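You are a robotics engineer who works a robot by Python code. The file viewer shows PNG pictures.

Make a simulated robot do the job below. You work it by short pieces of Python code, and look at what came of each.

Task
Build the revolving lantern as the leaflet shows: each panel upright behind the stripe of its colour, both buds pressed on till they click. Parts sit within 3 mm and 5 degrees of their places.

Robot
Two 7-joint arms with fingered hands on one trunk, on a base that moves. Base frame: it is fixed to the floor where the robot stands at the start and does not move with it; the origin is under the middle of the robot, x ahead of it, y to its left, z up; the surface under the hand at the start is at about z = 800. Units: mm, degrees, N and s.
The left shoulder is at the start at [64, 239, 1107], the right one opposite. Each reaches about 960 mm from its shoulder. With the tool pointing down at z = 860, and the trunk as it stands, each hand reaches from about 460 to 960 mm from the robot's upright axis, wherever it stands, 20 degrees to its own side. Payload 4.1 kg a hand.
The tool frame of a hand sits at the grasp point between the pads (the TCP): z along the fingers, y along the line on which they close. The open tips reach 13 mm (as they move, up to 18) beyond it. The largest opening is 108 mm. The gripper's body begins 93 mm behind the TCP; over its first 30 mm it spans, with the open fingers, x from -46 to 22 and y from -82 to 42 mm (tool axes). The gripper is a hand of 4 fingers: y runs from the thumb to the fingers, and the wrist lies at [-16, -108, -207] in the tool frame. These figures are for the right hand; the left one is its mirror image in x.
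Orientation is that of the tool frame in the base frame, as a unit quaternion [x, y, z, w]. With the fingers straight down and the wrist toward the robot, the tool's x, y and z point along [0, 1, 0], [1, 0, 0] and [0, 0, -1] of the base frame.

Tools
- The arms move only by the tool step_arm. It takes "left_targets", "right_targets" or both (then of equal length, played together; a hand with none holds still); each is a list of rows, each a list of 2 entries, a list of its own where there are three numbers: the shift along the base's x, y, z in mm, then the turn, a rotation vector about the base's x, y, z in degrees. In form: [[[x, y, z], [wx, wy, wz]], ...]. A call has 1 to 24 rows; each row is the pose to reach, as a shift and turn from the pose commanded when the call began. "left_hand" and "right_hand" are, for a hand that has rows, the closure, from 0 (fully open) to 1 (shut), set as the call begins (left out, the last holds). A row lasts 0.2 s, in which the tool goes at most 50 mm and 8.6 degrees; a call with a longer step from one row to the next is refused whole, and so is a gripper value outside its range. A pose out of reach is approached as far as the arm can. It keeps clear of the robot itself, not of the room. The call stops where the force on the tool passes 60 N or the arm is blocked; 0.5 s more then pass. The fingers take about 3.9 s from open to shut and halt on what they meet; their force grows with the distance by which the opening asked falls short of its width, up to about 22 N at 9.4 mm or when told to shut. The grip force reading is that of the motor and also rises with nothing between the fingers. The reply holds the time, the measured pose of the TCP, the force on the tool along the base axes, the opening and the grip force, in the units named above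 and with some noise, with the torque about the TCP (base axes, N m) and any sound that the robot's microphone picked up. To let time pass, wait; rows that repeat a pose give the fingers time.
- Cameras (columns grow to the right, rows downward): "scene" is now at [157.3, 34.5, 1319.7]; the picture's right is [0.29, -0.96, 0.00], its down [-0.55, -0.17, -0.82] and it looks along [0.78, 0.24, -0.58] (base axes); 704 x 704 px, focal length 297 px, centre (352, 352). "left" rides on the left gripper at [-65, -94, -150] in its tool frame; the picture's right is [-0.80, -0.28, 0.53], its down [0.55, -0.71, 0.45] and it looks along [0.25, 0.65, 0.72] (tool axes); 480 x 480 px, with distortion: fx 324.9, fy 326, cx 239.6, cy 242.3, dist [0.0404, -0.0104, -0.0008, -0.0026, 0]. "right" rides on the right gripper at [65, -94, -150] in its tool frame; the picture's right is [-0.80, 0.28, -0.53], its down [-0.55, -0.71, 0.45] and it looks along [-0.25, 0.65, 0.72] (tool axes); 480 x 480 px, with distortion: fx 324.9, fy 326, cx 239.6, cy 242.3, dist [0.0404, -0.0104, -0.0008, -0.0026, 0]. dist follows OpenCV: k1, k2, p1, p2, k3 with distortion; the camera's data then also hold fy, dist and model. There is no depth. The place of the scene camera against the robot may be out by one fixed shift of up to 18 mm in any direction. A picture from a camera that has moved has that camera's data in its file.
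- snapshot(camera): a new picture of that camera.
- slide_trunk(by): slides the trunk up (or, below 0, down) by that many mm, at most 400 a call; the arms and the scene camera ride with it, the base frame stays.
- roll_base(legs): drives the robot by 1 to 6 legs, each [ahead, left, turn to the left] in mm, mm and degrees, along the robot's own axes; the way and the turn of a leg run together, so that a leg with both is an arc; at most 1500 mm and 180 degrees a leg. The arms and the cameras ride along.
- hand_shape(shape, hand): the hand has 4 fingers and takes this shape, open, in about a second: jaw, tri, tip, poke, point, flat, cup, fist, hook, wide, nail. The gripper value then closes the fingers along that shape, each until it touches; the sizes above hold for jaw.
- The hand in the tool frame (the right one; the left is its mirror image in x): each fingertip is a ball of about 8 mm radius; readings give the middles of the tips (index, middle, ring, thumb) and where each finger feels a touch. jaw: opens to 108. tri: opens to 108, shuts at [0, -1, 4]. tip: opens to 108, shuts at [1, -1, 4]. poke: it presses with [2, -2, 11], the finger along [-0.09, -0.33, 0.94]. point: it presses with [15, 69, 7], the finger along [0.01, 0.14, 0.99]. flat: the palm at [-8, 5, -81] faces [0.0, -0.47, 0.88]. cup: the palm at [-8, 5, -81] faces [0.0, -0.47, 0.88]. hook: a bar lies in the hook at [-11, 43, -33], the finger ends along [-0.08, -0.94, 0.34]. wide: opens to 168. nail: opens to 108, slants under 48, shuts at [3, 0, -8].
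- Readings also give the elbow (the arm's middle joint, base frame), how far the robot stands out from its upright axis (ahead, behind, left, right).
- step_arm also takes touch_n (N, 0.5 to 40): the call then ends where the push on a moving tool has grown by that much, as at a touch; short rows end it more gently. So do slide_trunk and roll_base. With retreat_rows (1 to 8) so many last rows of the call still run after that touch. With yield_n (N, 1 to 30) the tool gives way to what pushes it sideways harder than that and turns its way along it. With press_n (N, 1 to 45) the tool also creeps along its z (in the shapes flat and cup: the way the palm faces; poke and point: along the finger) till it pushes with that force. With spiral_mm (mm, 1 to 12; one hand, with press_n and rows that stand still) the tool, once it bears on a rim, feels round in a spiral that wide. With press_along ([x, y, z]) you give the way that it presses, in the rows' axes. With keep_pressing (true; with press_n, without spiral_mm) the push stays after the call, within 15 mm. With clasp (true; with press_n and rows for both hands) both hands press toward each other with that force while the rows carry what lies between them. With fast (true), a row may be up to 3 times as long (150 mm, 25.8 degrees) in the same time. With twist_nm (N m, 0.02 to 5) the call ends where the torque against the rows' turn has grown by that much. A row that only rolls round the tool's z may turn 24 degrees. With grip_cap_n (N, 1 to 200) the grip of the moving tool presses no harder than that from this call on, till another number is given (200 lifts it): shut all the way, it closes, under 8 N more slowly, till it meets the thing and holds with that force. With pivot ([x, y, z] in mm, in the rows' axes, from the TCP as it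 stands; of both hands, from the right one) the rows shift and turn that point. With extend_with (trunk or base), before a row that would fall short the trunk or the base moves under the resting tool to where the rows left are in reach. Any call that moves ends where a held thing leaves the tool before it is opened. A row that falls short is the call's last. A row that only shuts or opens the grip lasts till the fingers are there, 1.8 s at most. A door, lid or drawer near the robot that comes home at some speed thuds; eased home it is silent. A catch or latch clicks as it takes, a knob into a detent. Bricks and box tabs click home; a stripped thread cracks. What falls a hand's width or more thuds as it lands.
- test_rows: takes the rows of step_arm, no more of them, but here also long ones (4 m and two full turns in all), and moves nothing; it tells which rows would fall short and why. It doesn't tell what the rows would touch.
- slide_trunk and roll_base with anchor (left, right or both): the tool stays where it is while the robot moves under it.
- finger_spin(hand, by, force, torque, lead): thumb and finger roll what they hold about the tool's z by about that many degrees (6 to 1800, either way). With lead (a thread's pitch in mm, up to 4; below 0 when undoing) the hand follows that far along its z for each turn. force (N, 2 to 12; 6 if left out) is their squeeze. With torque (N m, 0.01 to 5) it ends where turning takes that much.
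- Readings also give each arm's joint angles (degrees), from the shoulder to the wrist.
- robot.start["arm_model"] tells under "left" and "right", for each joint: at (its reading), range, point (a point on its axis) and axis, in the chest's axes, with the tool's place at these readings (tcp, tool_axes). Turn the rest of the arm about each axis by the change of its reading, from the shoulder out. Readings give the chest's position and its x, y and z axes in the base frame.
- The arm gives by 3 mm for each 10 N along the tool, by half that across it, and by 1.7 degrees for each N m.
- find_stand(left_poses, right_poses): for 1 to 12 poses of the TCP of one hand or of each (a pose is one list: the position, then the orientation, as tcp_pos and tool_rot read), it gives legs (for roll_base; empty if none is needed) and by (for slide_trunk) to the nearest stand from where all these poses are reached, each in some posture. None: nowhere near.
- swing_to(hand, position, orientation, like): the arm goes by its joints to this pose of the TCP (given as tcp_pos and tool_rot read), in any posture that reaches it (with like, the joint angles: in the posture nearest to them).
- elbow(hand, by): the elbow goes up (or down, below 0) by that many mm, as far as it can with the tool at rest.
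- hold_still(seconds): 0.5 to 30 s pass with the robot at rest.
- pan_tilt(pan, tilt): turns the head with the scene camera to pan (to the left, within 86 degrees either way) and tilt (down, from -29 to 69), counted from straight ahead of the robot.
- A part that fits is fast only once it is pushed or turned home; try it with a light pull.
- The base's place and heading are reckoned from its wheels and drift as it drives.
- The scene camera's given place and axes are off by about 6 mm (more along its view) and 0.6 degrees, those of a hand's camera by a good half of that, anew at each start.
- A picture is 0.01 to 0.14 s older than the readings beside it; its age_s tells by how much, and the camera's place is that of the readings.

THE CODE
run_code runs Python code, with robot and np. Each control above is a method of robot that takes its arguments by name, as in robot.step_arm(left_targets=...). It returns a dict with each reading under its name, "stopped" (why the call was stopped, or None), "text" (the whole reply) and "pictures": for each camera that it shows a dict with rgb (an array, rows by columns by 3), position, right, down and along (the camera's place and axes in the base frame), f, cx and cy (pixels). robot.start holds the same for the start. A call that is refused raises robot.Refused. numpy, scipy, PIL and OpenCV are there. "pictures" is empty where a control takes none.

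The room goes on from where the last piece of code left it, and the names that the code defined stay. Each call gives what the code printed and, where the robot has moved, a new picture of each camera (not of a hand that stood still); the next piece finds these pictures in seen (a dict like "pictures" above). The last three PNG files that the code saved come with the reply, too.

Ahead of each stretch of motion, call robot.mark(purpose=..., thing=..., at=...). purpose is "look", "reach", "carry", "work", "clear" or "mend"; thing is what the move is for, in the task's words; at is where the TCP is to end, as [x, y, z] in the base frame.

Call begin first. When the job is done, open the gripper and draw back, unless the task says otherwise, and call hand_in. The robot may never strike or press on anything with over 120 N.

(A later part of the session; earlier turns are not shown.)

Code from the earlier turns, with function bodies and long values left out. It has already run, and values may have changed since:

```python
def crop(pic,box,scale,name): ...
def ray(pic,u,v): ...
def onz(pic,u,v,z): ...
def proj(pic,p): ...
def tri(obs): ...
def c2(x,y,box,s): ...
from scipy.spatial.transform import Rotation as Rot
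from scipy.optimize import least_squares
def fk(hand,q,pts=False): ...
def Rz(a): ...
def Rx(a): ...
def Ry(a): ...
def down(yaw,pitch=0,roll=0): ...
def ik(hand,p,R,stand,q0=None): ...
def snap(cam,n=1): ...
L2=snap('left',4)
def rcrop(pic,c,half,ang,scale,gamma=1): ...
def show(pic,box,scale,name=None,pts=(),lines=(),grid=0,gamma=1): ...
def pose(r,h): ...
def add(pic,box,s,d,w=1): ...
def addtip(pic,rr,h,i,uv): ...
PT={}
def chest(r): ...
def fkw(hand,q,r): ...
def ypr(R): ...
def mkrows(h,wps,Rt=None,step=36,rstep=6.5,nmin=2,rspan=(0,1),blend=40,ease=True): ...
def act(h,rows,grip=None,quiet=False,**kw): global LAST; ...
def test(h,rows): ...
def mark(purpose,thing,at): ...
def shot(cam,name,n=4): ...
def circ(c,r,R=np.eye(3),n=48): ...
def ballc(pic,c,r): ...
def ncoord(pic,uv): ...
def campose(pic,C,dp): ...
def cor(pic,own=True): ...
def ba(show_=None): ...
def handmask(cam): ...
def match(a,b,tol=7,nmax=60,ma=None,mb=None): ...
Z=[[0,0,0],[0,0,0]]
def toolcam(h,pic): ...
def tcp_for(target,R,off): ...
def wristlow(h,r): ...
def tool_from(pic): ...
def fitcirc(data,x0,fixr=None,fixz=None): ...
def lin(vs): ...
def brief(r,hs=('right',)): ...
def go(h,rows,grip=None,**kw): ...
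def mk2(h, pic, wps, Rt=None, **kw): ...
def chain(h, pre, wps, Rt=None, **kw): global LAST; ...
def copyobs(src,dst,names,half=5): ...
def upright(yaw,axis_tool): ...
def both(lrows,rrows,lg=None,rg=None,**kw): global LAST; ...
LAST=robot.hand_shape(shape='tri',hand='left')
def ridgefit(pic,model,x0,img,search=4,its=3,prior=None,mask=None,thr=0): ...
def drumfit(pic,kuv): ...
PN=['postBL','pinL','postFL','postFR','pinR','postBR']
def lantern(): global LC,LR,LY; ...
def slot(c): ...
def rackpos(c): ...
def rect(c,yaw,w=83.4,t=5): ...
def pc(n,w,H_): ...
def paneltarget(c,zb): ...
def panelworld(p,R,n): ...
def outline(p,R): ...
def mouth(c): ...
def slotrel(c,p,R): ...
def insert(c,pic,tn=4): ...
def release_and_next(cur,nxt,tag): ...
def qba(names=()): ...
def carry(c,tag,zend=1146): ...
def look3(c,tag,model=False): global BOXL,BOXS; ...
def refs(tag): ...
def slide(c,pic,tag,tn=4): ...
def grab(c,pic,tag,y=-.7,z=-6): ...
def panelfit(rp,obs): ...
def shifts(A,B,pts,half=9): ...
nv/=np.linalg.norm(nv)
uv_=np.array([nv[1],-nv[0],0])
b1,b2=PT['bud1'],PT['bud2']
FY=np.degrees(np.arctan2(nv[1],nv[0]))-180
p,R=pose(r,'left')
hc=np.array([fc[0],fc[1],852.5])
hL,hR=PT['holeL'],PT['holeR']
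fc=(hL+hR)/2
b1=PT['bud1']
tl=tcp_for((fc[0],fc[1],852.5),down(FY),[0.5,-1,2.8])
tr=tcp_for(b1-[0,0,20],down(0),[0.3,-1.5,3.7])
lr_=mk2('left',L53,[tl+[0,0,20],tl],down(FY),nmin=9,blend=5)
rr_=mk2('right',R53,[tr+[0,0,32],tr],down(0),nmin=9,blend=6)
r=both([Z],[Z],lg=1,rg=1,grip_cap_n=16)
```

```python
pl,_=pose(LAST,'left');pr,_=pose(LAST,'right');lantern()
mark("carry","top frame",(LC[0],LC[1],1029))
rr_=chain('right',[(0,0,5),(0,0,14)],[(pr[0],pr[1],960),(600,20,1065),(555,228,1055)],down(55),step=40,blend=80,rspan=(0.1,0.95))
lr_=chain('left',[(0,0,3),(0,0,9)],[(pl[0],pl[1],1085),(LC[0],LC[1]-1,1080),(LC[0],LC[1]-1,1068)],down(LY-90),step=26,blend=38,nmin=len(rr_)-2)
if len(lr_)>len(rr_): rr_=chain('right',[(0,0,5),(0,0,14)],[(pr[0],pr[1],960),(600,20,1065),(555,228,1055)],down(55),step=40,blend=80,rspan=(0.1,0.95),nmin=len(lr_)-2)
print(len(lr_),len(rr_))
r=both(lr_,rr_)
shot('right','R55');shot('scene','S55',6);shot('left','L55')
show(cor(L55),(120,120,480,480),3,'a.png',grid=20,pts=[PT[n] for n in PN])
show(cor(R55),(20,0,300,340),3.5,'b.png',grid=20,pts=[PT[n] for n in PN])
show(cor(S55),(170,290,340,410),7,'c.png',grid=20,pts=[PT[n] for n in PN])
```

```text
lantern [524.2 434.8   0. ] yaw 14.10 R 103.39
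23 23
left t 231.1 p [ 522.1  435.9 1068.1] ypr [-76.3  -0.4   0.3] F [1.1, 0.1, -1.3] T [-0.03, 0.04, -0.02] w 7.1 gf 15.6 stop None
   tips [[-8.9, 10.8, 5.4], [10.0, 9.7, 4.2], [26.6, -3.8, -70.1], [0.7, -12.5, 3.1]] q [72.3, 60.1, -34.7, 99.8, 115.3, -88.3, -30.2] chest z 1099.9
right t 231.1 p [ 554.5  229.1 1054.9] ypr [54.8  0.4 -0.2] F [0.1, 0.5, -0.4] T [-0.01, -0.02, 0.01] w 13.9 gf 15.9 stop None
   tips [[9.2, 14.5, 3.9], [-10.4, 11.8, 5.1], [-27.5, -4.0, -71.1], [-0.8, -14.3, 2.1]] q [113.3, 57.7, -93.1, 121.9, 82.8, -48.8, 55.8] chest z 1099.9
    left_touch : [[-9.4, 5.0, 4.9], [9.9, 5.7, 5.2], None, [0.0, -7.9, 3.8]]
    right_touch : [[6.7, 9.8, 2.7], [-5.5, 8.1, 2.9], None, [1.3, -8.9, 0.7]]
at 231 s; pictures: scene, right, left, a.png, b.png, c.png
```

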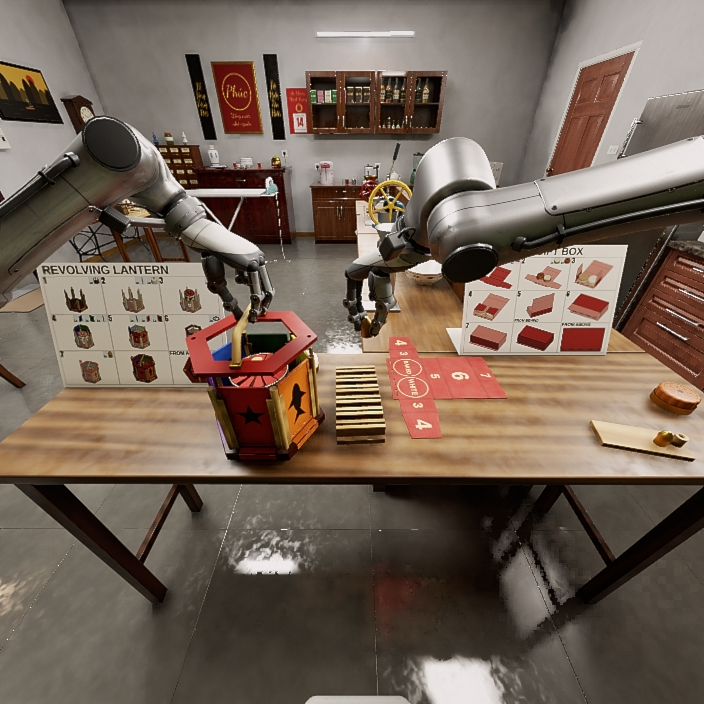

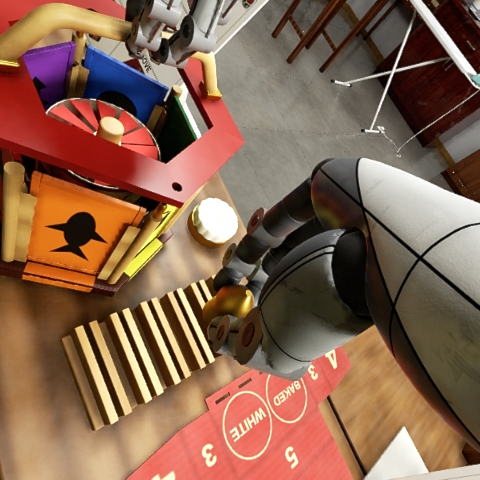

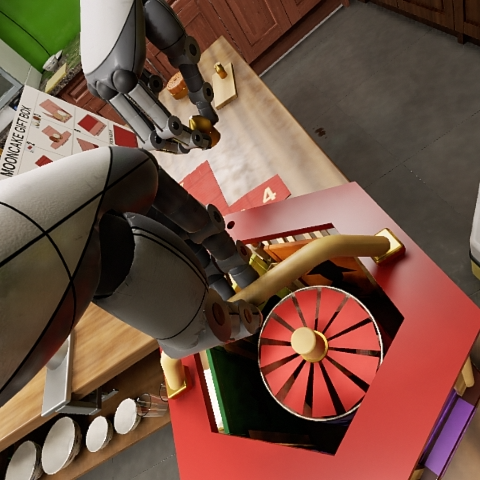

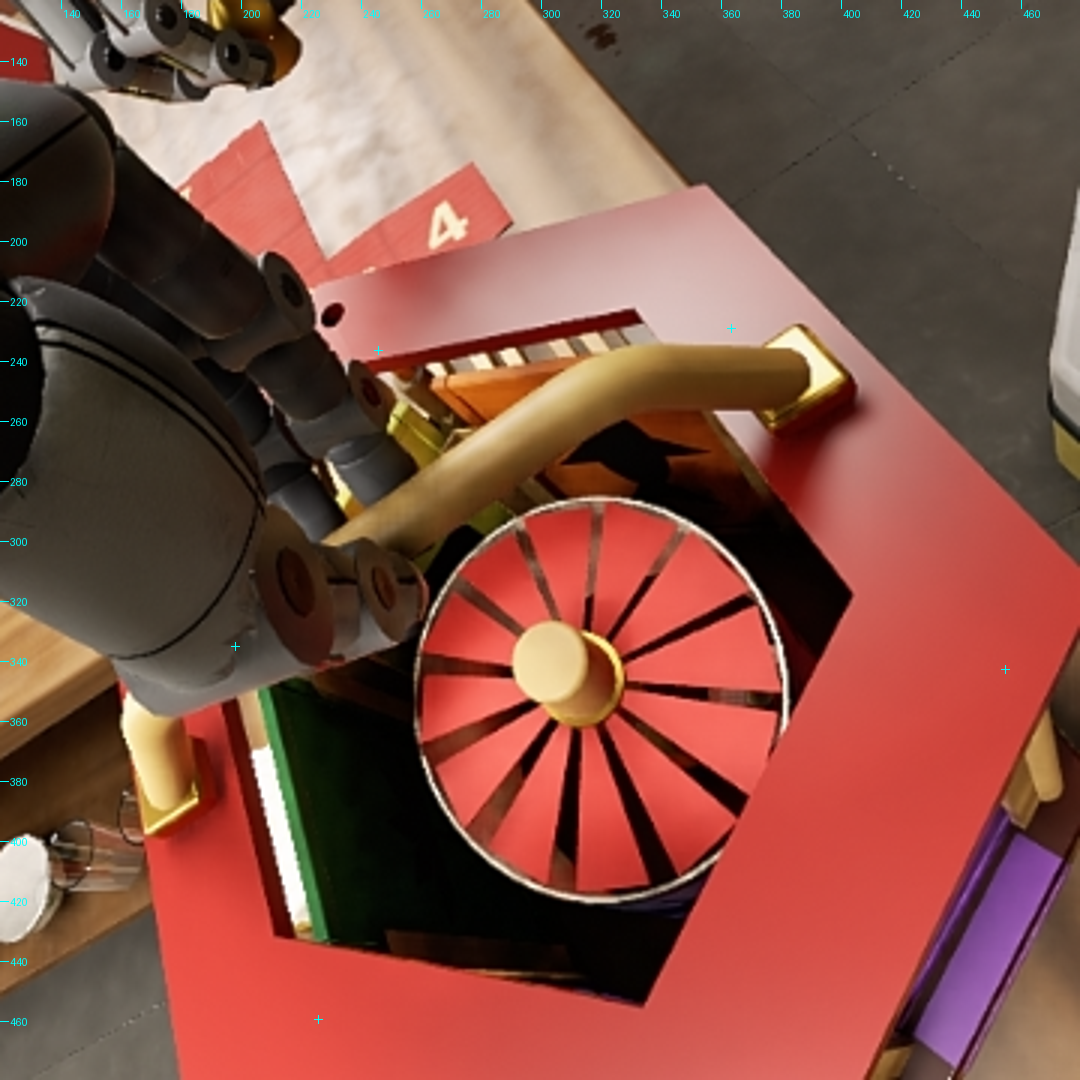

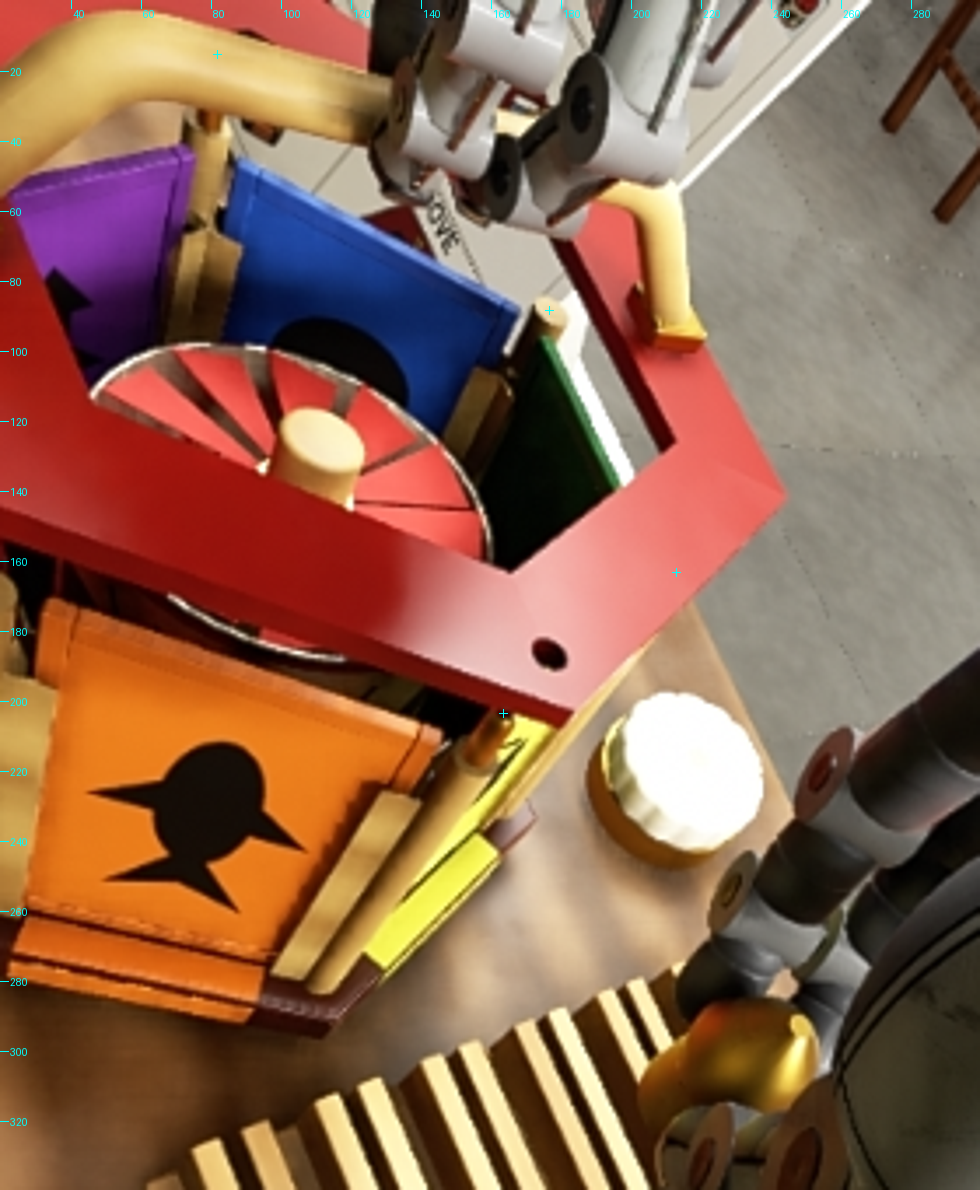

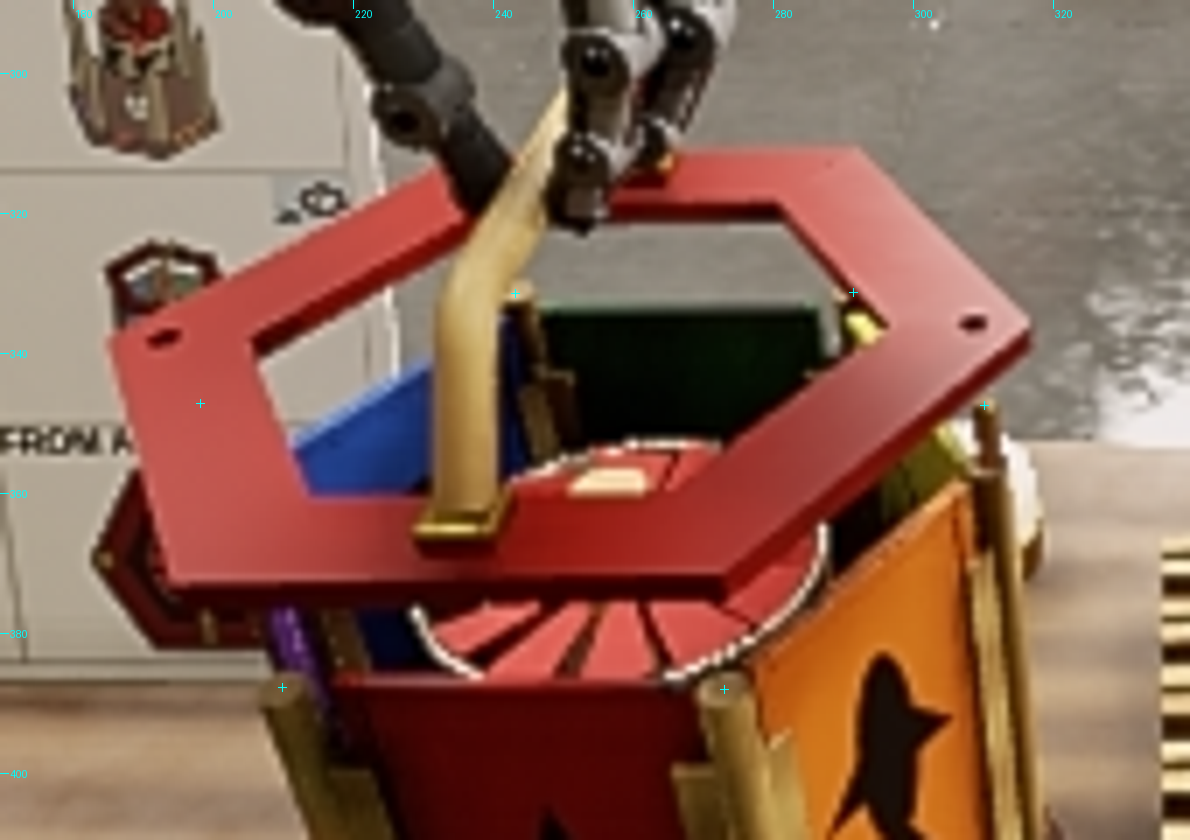

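```python
import inspect
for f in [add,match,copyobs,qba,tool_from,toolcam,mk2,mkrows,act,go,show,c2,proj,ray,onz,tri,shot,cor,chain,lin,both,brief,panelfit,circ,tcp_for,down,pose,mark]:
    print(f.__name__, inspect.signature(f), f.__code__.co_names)
print({k:np.round(v,1) for k,v in PT.items() if not k.startswith('_')})
show(L55,(120,120,480,480),3,'a.png')
show(R55,(20,0,320,300),3.5,'b.png')
show(S55,(170,290,330,410),7,'c.png')
```

```text
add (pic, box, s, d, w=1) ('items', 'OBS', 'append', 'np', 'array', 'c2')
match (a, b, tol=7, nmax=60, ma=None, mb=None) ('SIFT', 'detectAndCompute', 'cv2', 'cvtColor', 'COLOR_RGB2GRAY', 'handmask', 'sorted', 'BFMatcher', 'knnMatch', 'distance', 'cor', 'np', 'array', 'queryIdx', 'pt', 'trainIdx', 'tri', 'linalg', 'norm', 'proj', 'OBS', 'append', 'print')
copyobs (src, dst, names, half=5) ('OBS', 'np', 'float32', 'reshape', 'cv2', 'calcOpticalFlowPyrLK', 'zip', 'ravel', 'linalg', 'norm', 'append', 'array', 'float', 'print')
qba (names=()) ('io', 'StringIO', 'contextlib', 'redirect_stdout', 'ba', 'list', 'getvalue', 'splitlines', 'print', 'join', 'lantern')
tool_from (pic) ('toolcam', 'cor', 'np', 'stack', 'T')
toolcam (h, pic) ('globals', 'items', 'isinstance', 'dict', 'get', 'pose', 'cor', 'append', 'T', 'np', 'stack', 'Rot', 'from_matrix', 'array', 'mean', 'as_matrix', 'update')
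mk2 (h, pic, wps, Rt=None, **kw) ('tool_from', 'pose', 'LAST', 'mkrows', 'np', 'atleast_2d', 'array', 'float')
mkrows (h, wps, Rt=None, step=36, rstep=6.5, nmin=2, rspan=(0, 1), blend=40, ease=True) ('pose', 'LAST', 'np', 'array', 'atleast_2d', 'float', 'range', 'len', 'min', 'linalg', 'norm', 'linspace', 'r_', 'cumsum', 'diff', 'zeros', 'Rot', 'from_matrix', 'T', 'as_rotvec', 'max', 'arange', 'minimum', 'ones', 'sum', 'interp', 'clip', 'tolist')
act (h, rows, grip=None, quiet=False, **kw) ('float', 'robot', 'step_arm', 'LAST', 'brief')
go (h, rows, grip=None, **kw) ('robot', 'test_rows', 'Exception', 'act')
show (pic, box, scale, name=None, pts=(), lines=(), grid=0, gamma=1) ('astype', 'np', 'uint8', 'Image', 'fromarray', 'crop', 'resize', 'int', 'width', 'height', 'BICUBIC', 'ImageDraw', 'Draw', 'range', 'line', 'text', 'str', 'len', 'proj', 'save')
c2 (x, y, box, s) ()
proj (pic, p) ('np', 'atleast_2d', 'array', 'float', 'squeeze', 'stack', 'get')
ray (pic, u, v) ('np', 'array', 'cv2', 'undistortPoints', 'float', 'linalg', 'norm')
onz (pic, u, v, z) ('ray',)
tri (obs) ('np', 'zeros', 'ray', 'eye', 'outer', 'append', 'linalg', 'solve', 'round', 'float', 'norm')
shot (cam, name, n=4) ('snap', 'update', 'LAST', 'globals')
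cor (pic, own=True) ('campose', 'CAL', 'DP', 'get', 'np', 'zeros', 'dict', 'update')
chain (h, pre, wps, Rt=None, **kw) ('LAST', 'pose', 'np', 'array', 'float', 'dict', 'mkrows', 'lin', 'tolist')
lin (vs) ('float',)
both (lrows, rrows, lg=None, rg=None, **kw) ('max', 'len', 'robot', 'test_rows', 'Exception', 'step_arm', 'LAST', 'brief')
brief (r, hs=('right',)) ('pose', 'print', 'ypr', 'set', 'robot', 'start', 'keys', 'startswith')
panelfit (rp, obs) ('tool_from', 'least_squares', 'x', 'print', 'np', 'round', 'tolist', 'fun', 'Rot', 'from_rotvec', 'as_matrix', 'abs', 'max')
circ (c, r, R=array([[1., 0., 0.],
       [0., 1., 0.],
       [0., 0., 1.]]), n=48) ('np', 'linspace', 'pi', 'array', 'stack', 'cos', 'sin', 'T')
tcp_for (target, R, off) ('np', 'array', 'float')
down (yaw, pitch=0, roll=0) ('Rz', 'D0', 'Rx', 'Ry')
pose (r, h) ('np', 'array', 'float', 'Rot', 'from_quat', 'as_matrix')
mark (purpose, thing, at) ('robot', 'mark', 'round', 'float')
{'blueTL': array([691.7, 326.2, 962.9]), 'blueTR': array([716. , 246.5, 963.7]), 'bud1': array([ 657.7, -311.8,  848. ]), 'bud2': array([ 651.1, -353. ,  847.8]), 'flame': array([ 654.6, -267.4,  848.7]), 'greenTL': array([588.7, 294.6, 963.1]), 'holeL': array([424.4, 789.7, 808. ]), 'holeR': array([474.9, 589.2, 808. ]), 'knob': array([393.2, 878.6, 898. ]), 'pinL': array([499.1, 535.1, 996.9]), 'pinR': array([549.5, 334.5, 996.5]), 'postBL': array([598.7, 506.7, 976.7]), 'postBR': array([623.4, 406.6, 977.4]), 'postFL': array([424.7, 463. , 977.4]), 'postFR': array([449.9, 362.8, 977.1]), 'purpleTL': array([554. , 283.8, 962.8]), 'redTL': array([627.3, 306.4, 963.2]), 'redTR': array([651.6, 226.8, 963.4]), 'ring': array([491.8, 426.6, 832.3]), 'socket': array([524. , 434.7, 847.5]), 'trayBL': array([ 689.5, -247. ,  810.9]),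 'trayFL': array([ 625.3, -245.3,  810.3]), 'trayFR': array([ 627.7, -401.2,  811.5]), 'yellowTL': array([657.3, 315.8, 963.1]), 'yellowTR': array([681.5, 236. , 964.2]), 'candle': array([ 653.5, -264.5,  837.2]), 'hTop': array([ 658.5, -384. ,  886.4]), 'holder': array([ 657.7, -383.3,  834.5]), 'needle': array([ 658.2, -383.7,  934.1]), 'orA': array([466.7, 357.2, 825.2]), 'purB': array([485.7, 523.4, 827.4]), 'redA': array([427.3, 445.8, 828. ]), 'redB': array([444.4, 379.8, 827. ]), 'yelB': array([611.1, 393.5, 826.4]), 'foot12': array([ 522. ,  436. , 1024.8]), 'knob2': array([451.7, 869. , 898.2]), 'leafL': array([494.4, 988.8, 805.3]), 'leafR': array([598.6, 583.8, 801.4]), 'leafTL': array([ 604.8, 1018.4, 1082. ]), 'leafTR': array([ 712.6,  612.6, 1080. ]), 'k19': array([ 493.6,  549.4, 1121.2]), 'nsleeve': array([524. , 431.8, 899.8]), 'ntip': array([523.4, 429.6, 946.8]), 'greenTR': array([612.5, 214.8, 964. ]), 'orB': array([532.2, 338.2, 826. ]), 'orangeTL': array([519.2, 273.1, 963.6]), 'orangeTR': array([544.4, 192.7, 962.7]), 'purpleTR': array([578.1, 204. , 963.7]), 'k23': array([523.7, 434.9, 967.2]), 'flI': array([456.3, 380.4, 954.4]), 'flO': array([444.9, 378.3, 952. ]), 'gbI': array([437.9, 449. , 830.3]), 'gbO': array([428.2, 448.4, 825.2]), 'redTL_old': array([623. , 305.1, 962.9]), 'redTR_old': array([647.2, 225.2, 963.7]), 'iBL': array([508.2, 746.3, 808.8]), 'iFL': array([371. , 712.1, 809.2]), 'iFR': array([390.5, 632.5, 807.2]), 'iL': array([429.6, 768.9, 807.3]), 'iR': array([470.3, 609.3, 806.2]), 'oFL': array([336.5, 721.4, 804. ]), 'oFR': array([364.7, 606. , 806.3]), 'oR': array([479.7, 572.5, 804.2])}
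at 231 s; pictures: a.png, b.png, c.png
```

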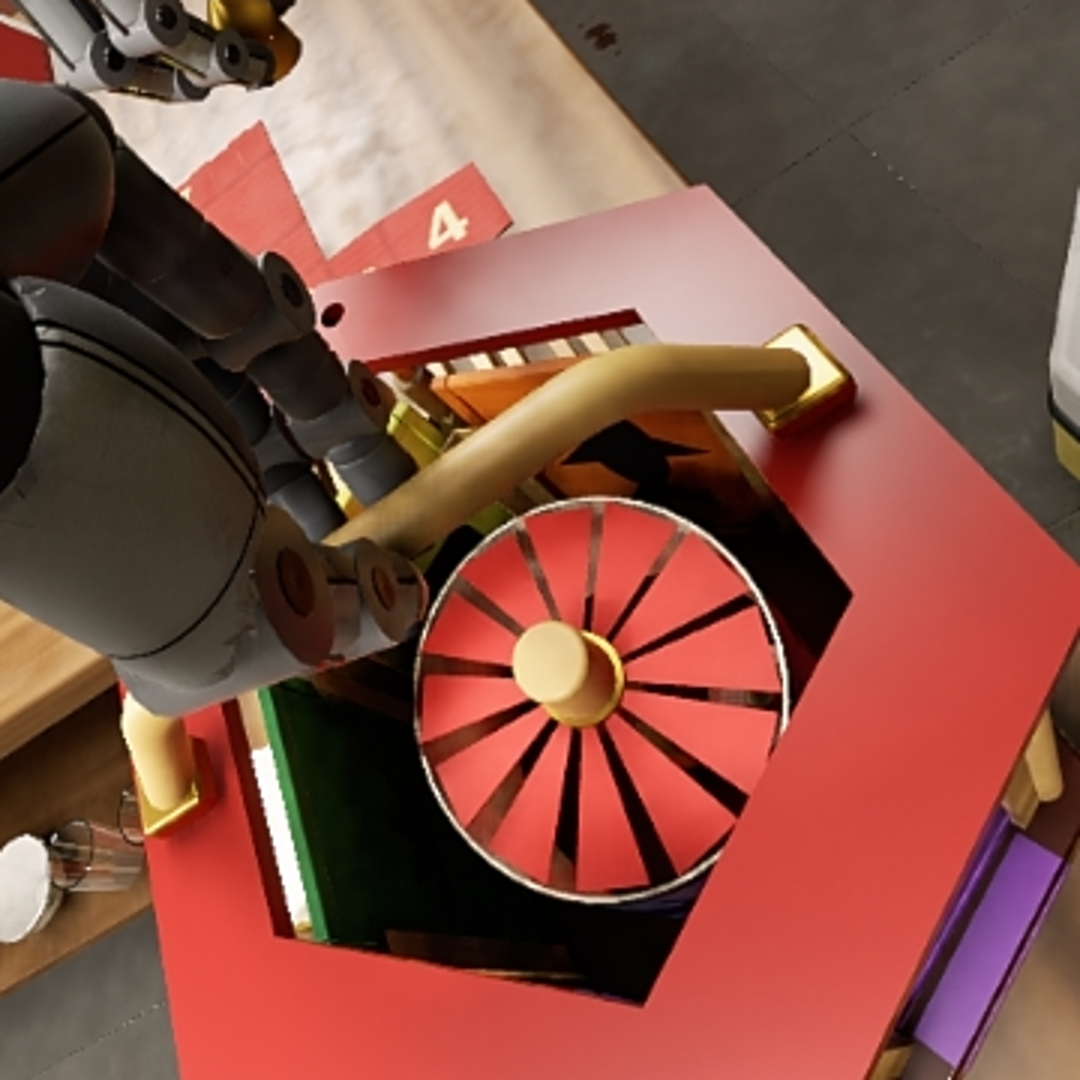

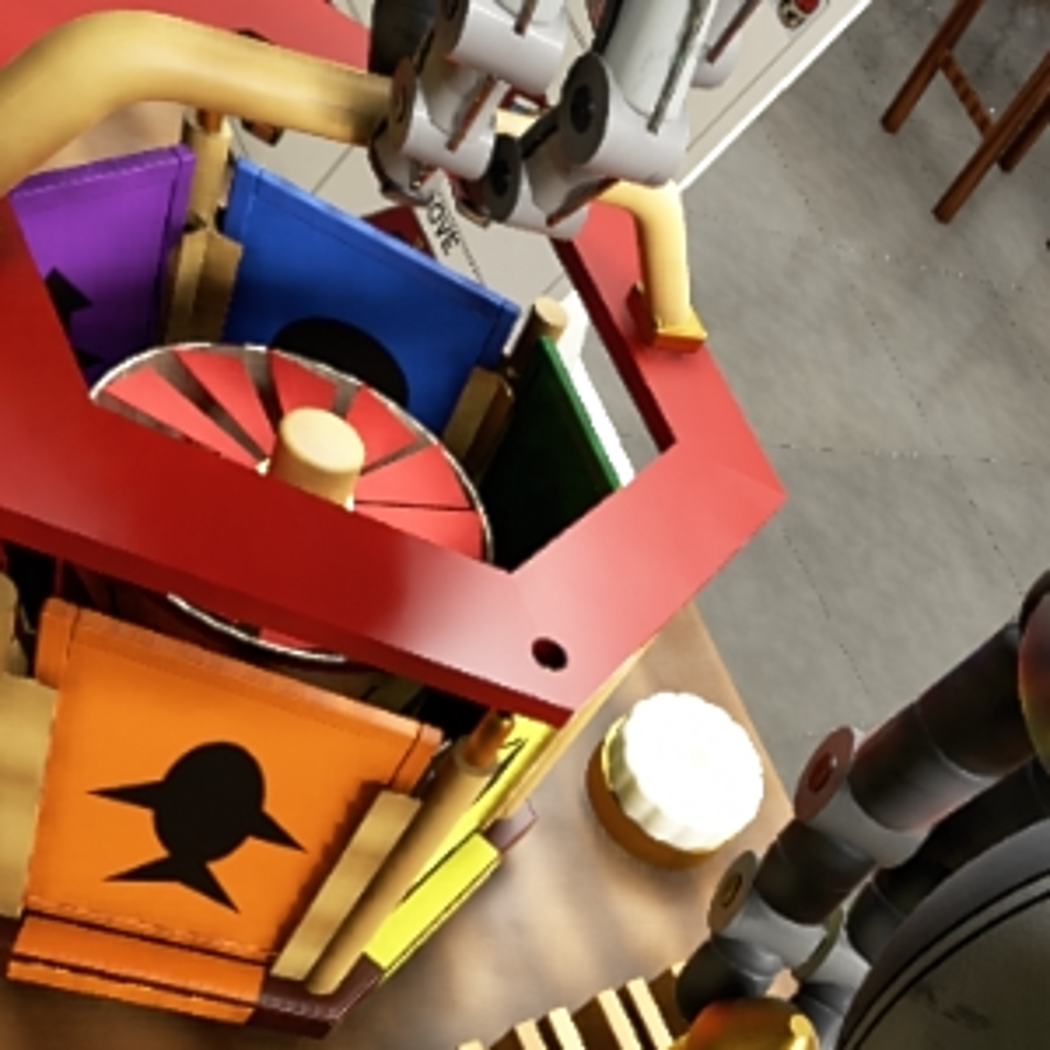

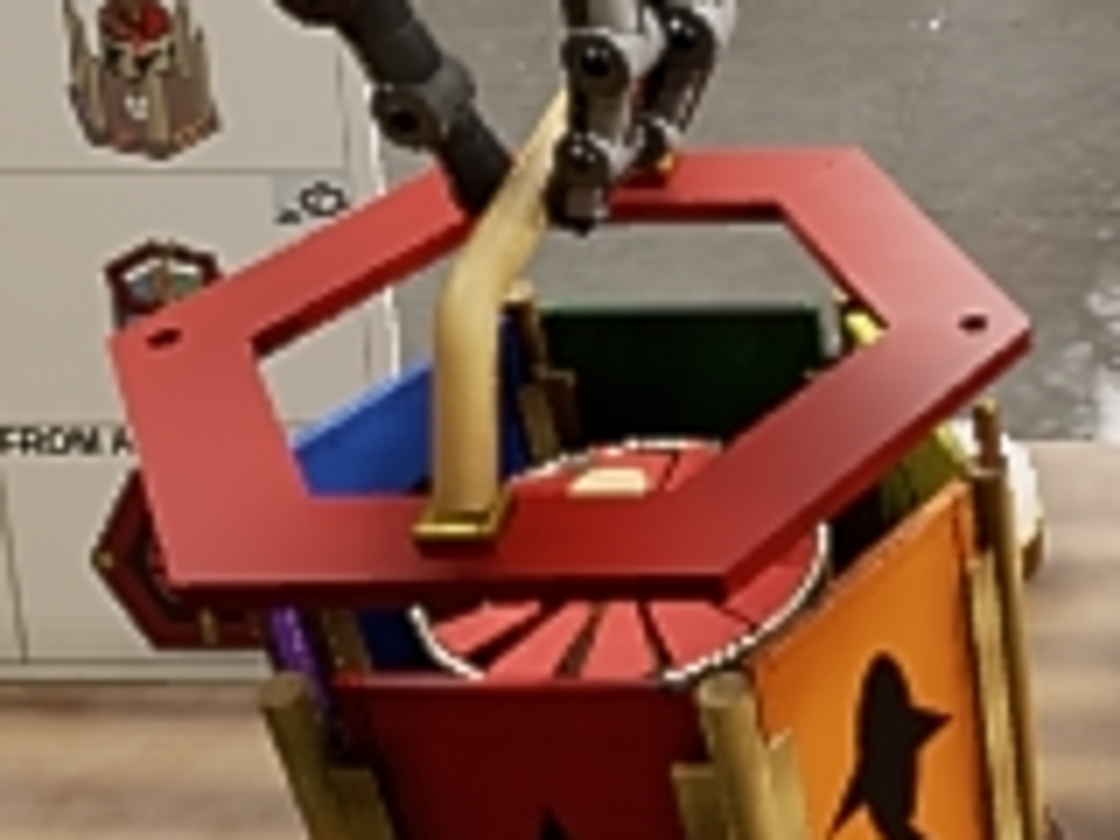

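```python
bL,sL=(120,120,480,480),3; bR,sR=(20,0,320,300),3.5; bS,sS=(170,290,330,410),7
add(L55,bL,sL,{'k23':(550,662),'purB':(913,1036)})
add(R55,bR,sR,{'postBL':(549,315),'k23':(322,442),'orB':(266,963),'orA':(17,921)})
add(S55,bS,sS,{'postFL':(285,690),'postFR':(725,690),'pinR':(986,407),'postBL':(518,293)})
add(L55,bL,sL,{'f55holeR':(333,314),'f55oFR':(703,183),'f55iFR':(634,309),'f55iFL':(854,594),'f55iL':(643,1008)})
add(R55,bR,sR,{'f55holeR':(549,654),'f55oR':(574,712),'f55oBR':(788,493),'f55iR':(510,573),'f55iBR':(677,441),'f55iFR':(90,400)})
add(S55,bS,sS,{'f55holeR':(973,323),'f55oR':(1031,322),'f55oBR':(857,148),'f55oFR':(724,577),'f55iL':(249,338),'f55iR':(888,326),'f55iBR':(778,204),'f55iFL':(311,495)})
qba(['pinL','pinR','k23','f55holeR','f55oR','f55oBR','f55oFR','f55iL','f55iR','f55iBR','f55iFL','f55iFR'])
ANG={'R':-90,'BR':-30,'BL':30,'L':90,'FL':150,'FR':-150}
def framepts(x):
    c=x[:3]; R=Rz(x[3])@Rx(x[4])@Ry(x[5]); ro,ri,rh=x[6:9]
    d={}
    for k,a in ANG.items():
        u=np.array([np.cos(np.radians(a)),np.sin(np.radians(a)),0])
        d['o'+k]=c+R@(ro*u); d['i'+k]=c+R@(ri*u)
        if k in 'LR': d['hole'+k]=c+R@(rh*u)
    return d
def framefit(obs,x0=None):
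    cs=[(cor(p),b,s,d) for p,b,s,d in obs]
    def res(x):
        P=framepts(x); r=[]
        for c,b,s,d in cs:
            for k,v in d.items():
                r+=list(proj(c,P[k])-np.array(c2(*v,b,s)))
        return np.array(r)
    o=least_squares(res,x0 if x0 is not None else [524,435,1021,14,0,0,119.5,82,103.4])
    print('fit',np.round(o.x,2),'rms',np.sqrt(np.mean(o.fun**2)).round(2),'max',np.abs(o.fun).max().round(2))
    P=framepts(o.x); print('holeL-pinL',np.round(P['holeL']-PT['pinL'],1),'holeR-pinR',np.round(P['holeR']-PT['pinR'],1))
    return o.x
oL=(L55,bL,sL,{'holeR':(333,314),'oFR':(703,183),'iFR':(634,309),'iFL':(854,594),'iL':(643,1008),'iBL':(274,935)})
oR_=(R55,bR,sR,{'holeR':(549,654),'oR':(574,712),'oBR':(788,493),'iR':(510,573),'iBR':(677,441),'iFR':(90,400)})
oS=(S55,bS,sS,{'holeL':(165,338),'holeR':(973,323),'oL':(106,341),'oR':(1031,322),'oBR':(857,148),'oFR':(724,577),'oFL':(171,584),'iL':(249,338),'iR':(888,326),'iBR':(778,204),'iFL':(311,495)})
xf=framefit([oL,oR_,oS])
print(tool_from(L55)[0],ypr(tool_from(L55)[1]))
```

```text
R55 [-0.16, 0.13, 0.09, 0.01, -0.03, 0.03]
  S55 [0.02, -0.05, 0.08, 0.02, -0.0, -0.0]
pinL [499.1 535.  996.9] [0.5 0.4 0.2 0.4 0.6 0.2 0.5 0.2 0.3 0.4 0.3 0.2 0.3 0.2 0.1 0.8 0.4 0.2
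 0.2 0.1 0.2 0.1 0.1 0.3 0.2 0.2 0.2 0.2 0.2 0.1 0.1 0.2]
pinR [549.5 334.4 996.5] [0.7 0.7 0.2 1.7 0.8 0.4 0.2 0.3 1.5 0.2 0.4 1.3 0.2 0.3 0.4 0.6 0.3 0.3
 0.7 0.3 0.1 0.4 0.5 0.3 0.1 0.  0.2 0.5 0.3 0.3]
k23 [523.8 435.  967.5] [0.2 0.2 0.1 0.1 0.4]
f55holeR [ 550.5  335.2 1021.2] [0.2 0.2 0.3]
f55oR [ 554.   320.6 1021.5] [0.2 0.4]
f55oBR [ 637.3  406.1 1019.8] [0. 0.]
f55oFR [ 440.4  349.9 1022. ] [0.4 0.6]
f55iL [ 500.6  513.8 1020.1] [0.1 0.1]
f55iR [ 545.4  356.8 1020.1] [0.1 0.3]
f55iBR [ 603.5  416.2 1017.8] [0.2 0.2]
f55iFL [ 443.5  455.4 1021.6] [0.1 0.2]
f55iFR [ 465.5  376.7 1021.8] [0.  0.1]
lantern [524.2 434.7   0. ] yaw 14.09 R 103.40
fit [ 522.8  434.9 1020.6   15.6   -0.3    0.8  118.2   81.8  103.5] rms 0.3 max 0.95
holeL-pinL [-4.3 -0.4 23.2] holeR-pinR [ 1.1  0.8 24.6]
[ 522.7  434.  1067.8] [-76.3  -0.6   0.4]
at 231 s; pictures: none, as the robot has not moved
```

```python
def framecorr(xf,ztop,pic,n=4,tilt=1.0):
    Rf=Rz(xf[3])@Rx(xf[4]*tilt)@Ry(xf[5]*tilt); Rc=Rz(LY)@Rf.T
    p,_=tool_from(pic)
    ct=np.array([*(0.5*(PT['pinL']+PT['pinR']))[:2],ztop])
    pn=ct+Rc@(p-xf[:3]); rv=Rot.from_matrix(Rc).as_rotvec(degrees=True)
    print('shift',np.round(pn-p,2),'turn',np.round(rv,2))
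    return [[((pn-p)*(i+1)/n).tolist(),(rv*(i+1)/n).tolist()] for i in range(n)],pn
rows,pn=framecorr(xf,1006.0,L55)
mark('carry','top frame',pn)
r=act('left',rows)
shot('left','L56');shot('right','R56');shot('scene','S56')
show(L56,bL,sL,'a.png');show(R56,bR,sR,'b.png');show(S56,bS,sS,'c.png')
```

```text
shift [  1.   -0.6 -14.6] turn [ 0.5 -0.7 -1.5]
left t 233.1 p [ 522.4  433.8 1055.1] ypr [-77.6  -0.1   1.1] F [0.0, 0.4, -1.5] T [0.04, 0.0, 0.0] w 7.1 gf 16.5 stop None
   tips [[-8.9, 10.8, 5.4], [10.0, 9.7, 4.2], [26.6, -3.8, -70.1], [0.7, -12.5, 3.1]] q [71.0, 59.7, -35.0, 100.8, 114.2, -87.7, -31.8] chest z 1099.9
    left_touch : [[-9.2, 4.9, 5.3], [10.2, 4.5, 4.7], None, [0.3, -7.7, 3.5]]
    right_touch : [[5.6, 9.9, 2.7], [-6.2, 8.1, 3.3], None, [2.0, -8.5, 1.1]]
at 233 s; pictures: scene, left, a.png, b.png, c.png
```

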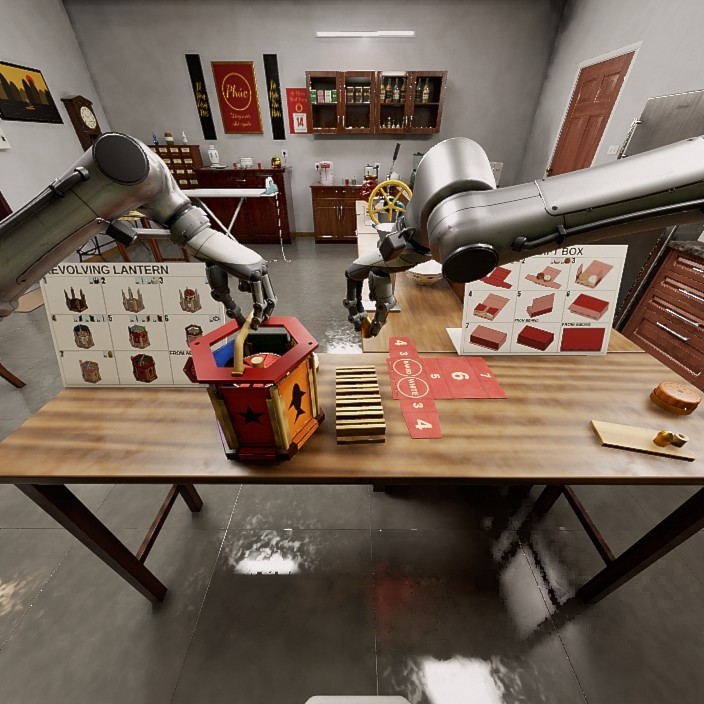

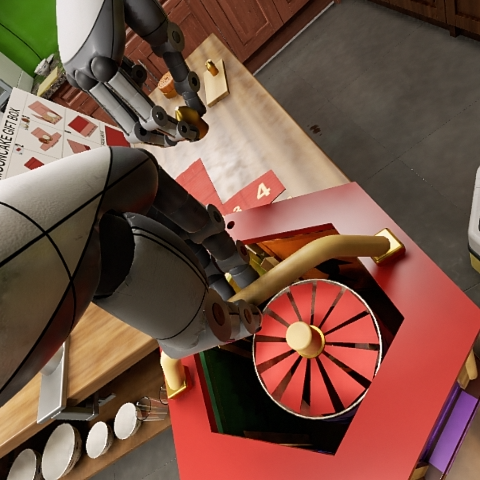

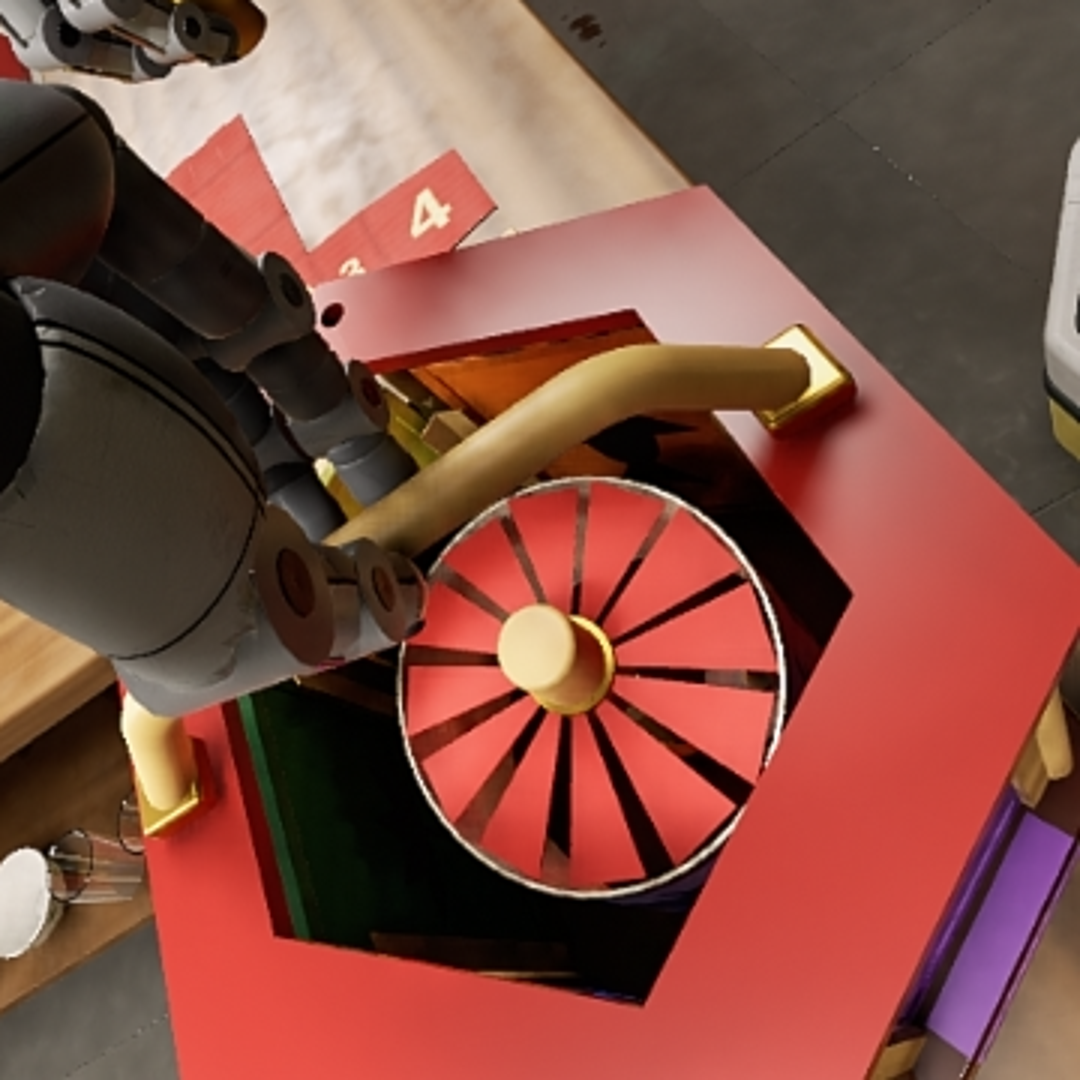

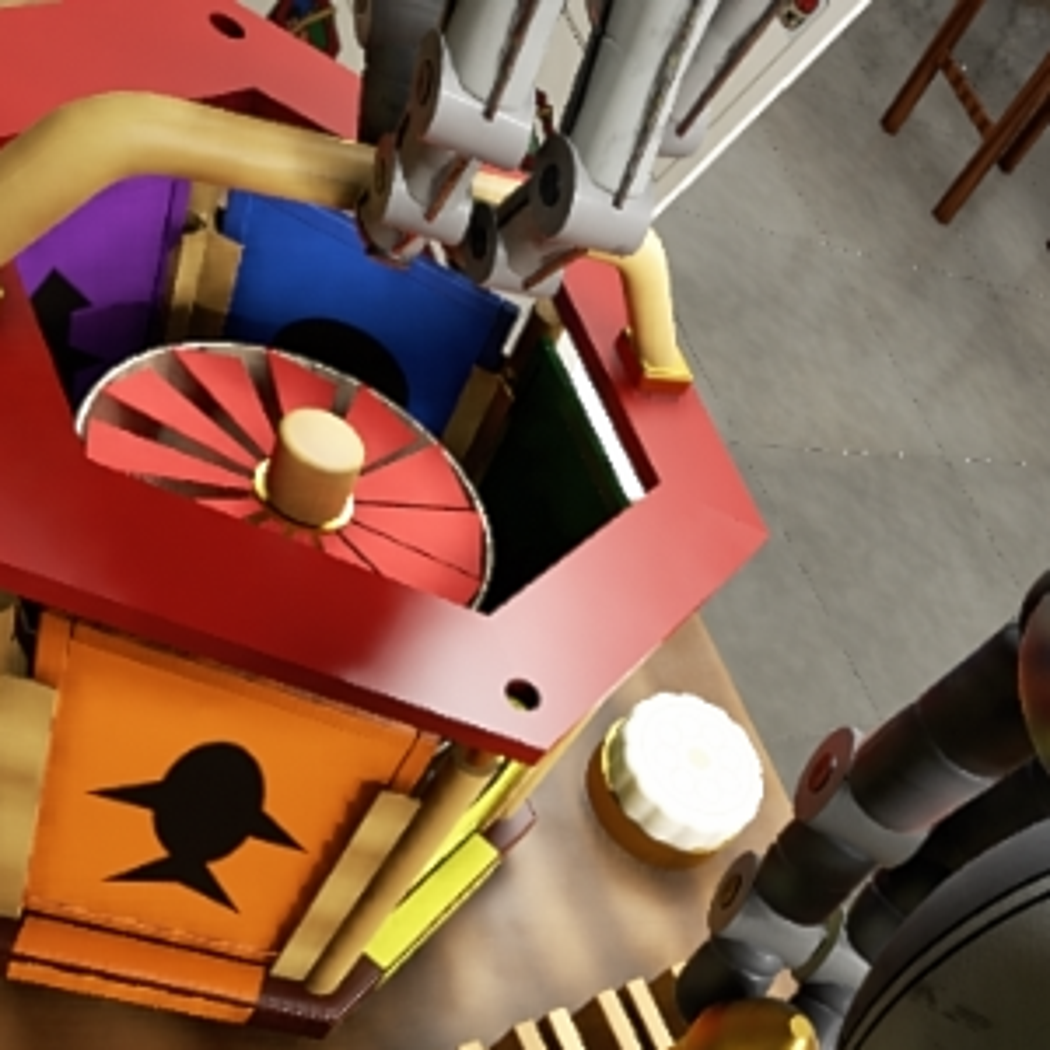

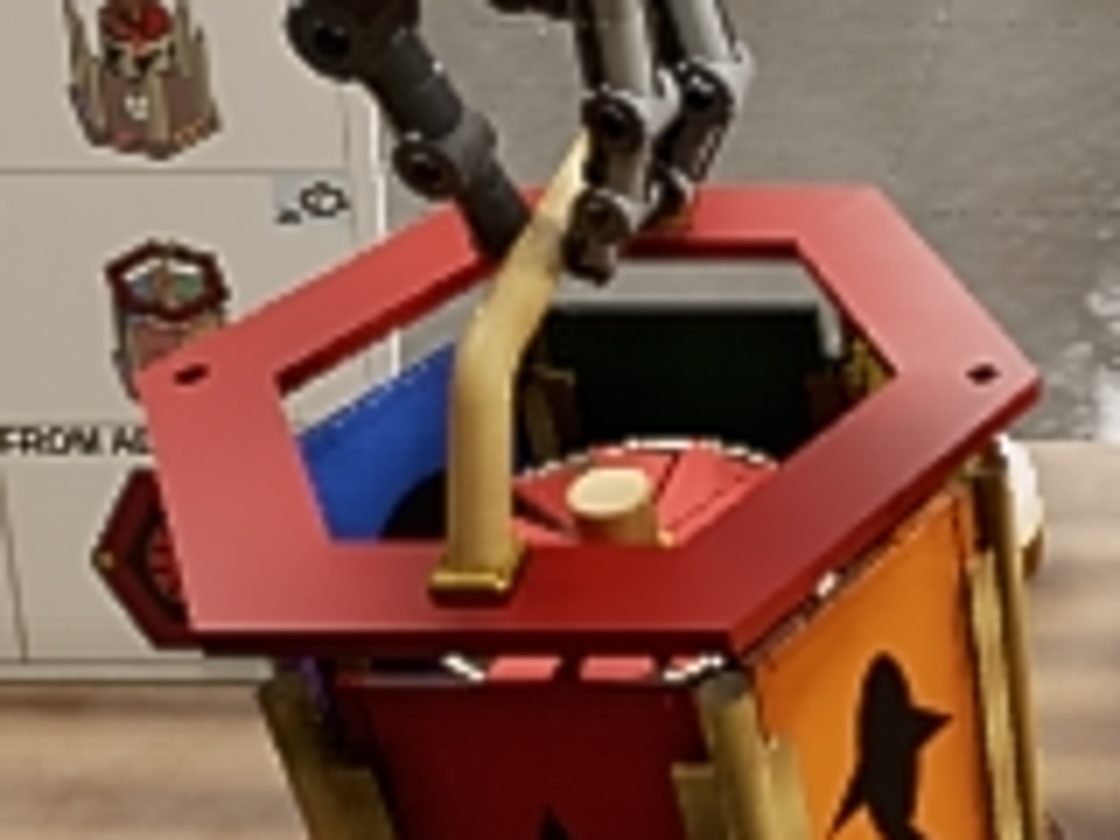

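```python
oR_=(R55,bR,sR,{'holeR':(522,695),'holeL':(227,25),'oR':(545,753),'oBR':(768,535),'iR':(488,616),'iBR':(660,484),'iL':(254,89),'iFR':(86,460)})
oS=(S55,bS,sS,{'holeL':(190,374),'holeR':(983,373),'oL':(134,376),'oR':(1040,374),'oBR':(874,187),'oFR':(730,633),'oFL':(195,631),'iL':(273,373),'iR':(897,374),'iBR':(795,241),'iFL':(331,545)})
add(L56,bL,sL,{'k23':(536,646),'purB':(925,1022)})
match('L55','L56',nmax=30) if False else None
xf=framefit([oR_,oS],xf)
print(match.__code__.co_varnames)
```

```text
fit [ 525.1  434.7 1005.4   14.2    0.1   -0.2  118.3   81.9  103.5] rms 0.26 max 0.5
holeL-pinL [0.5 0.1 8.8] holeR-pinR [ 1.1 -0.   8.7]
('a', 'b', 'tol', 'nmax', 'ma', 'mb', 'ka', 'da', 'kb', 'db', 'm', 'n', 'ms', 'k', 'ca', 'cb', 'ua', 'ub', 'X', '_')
at 233 s; pictures: none, as the robot has not moved
```

```python
p,_=pose(LAST,'left')
mark('carry','top frame',p+[-0.8,0,-24])
rows=lin([[-0.8,0,-1.5],[-0.8,0,-3.5],[-0.8,0,-6],[-0.8,0,-9],[-0.8,0,-12],[-0.8,0,-15],[-0.8,0,-18],[-0.8,0,-20],[-0.8,0,-21.5],[-0.8,0,-22.7],[-0.8,0,-23.7]])
r=act('left',rows,touch_n=3)
shot('left','L57');shot('right','R57');shot('scene','S57')
show(L57,bL,sL,'a.png');show(R57,bR,sR,'b.png');show(S57,bS,sS,'c.png')
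```

```text
left t 235.8 p [ 522.3  432.5 1033. ] ypr [-77.6  -0.1   1.1] F [-0.6, 0.6, -1.6] T [0.01, -0.01, 0.03] w 7.1 gf 15.9 stop stopped in row 11 (left hand): the force on the tool changed by as much as was asked; the commanded pose now lies on the row's line, as far along as the tool got
   tips [[-9.4, 10.2, 5.2], [9.2, 10.2, 3.5], [26.6, -3.8, -70.1], [0.7, -12.5, 3.1]] q [68.8, 59.7, -35.3, 102.2, 112.9, -86.2, -32.3] chest z 1099.8
    left_touch : [[-11.0, 5.5, 4.9], [9.4, 5.0, 5.0], None, [0.6, -7.6, 3.5]]
    right_touch : [[6.2, 9.7, 2.5], [-5.5, 8.0, 2.4], None, [1.4, -8.6, 0.7]]
at 236 s; pictures: scene, left, a.png, b.png, c.png
```

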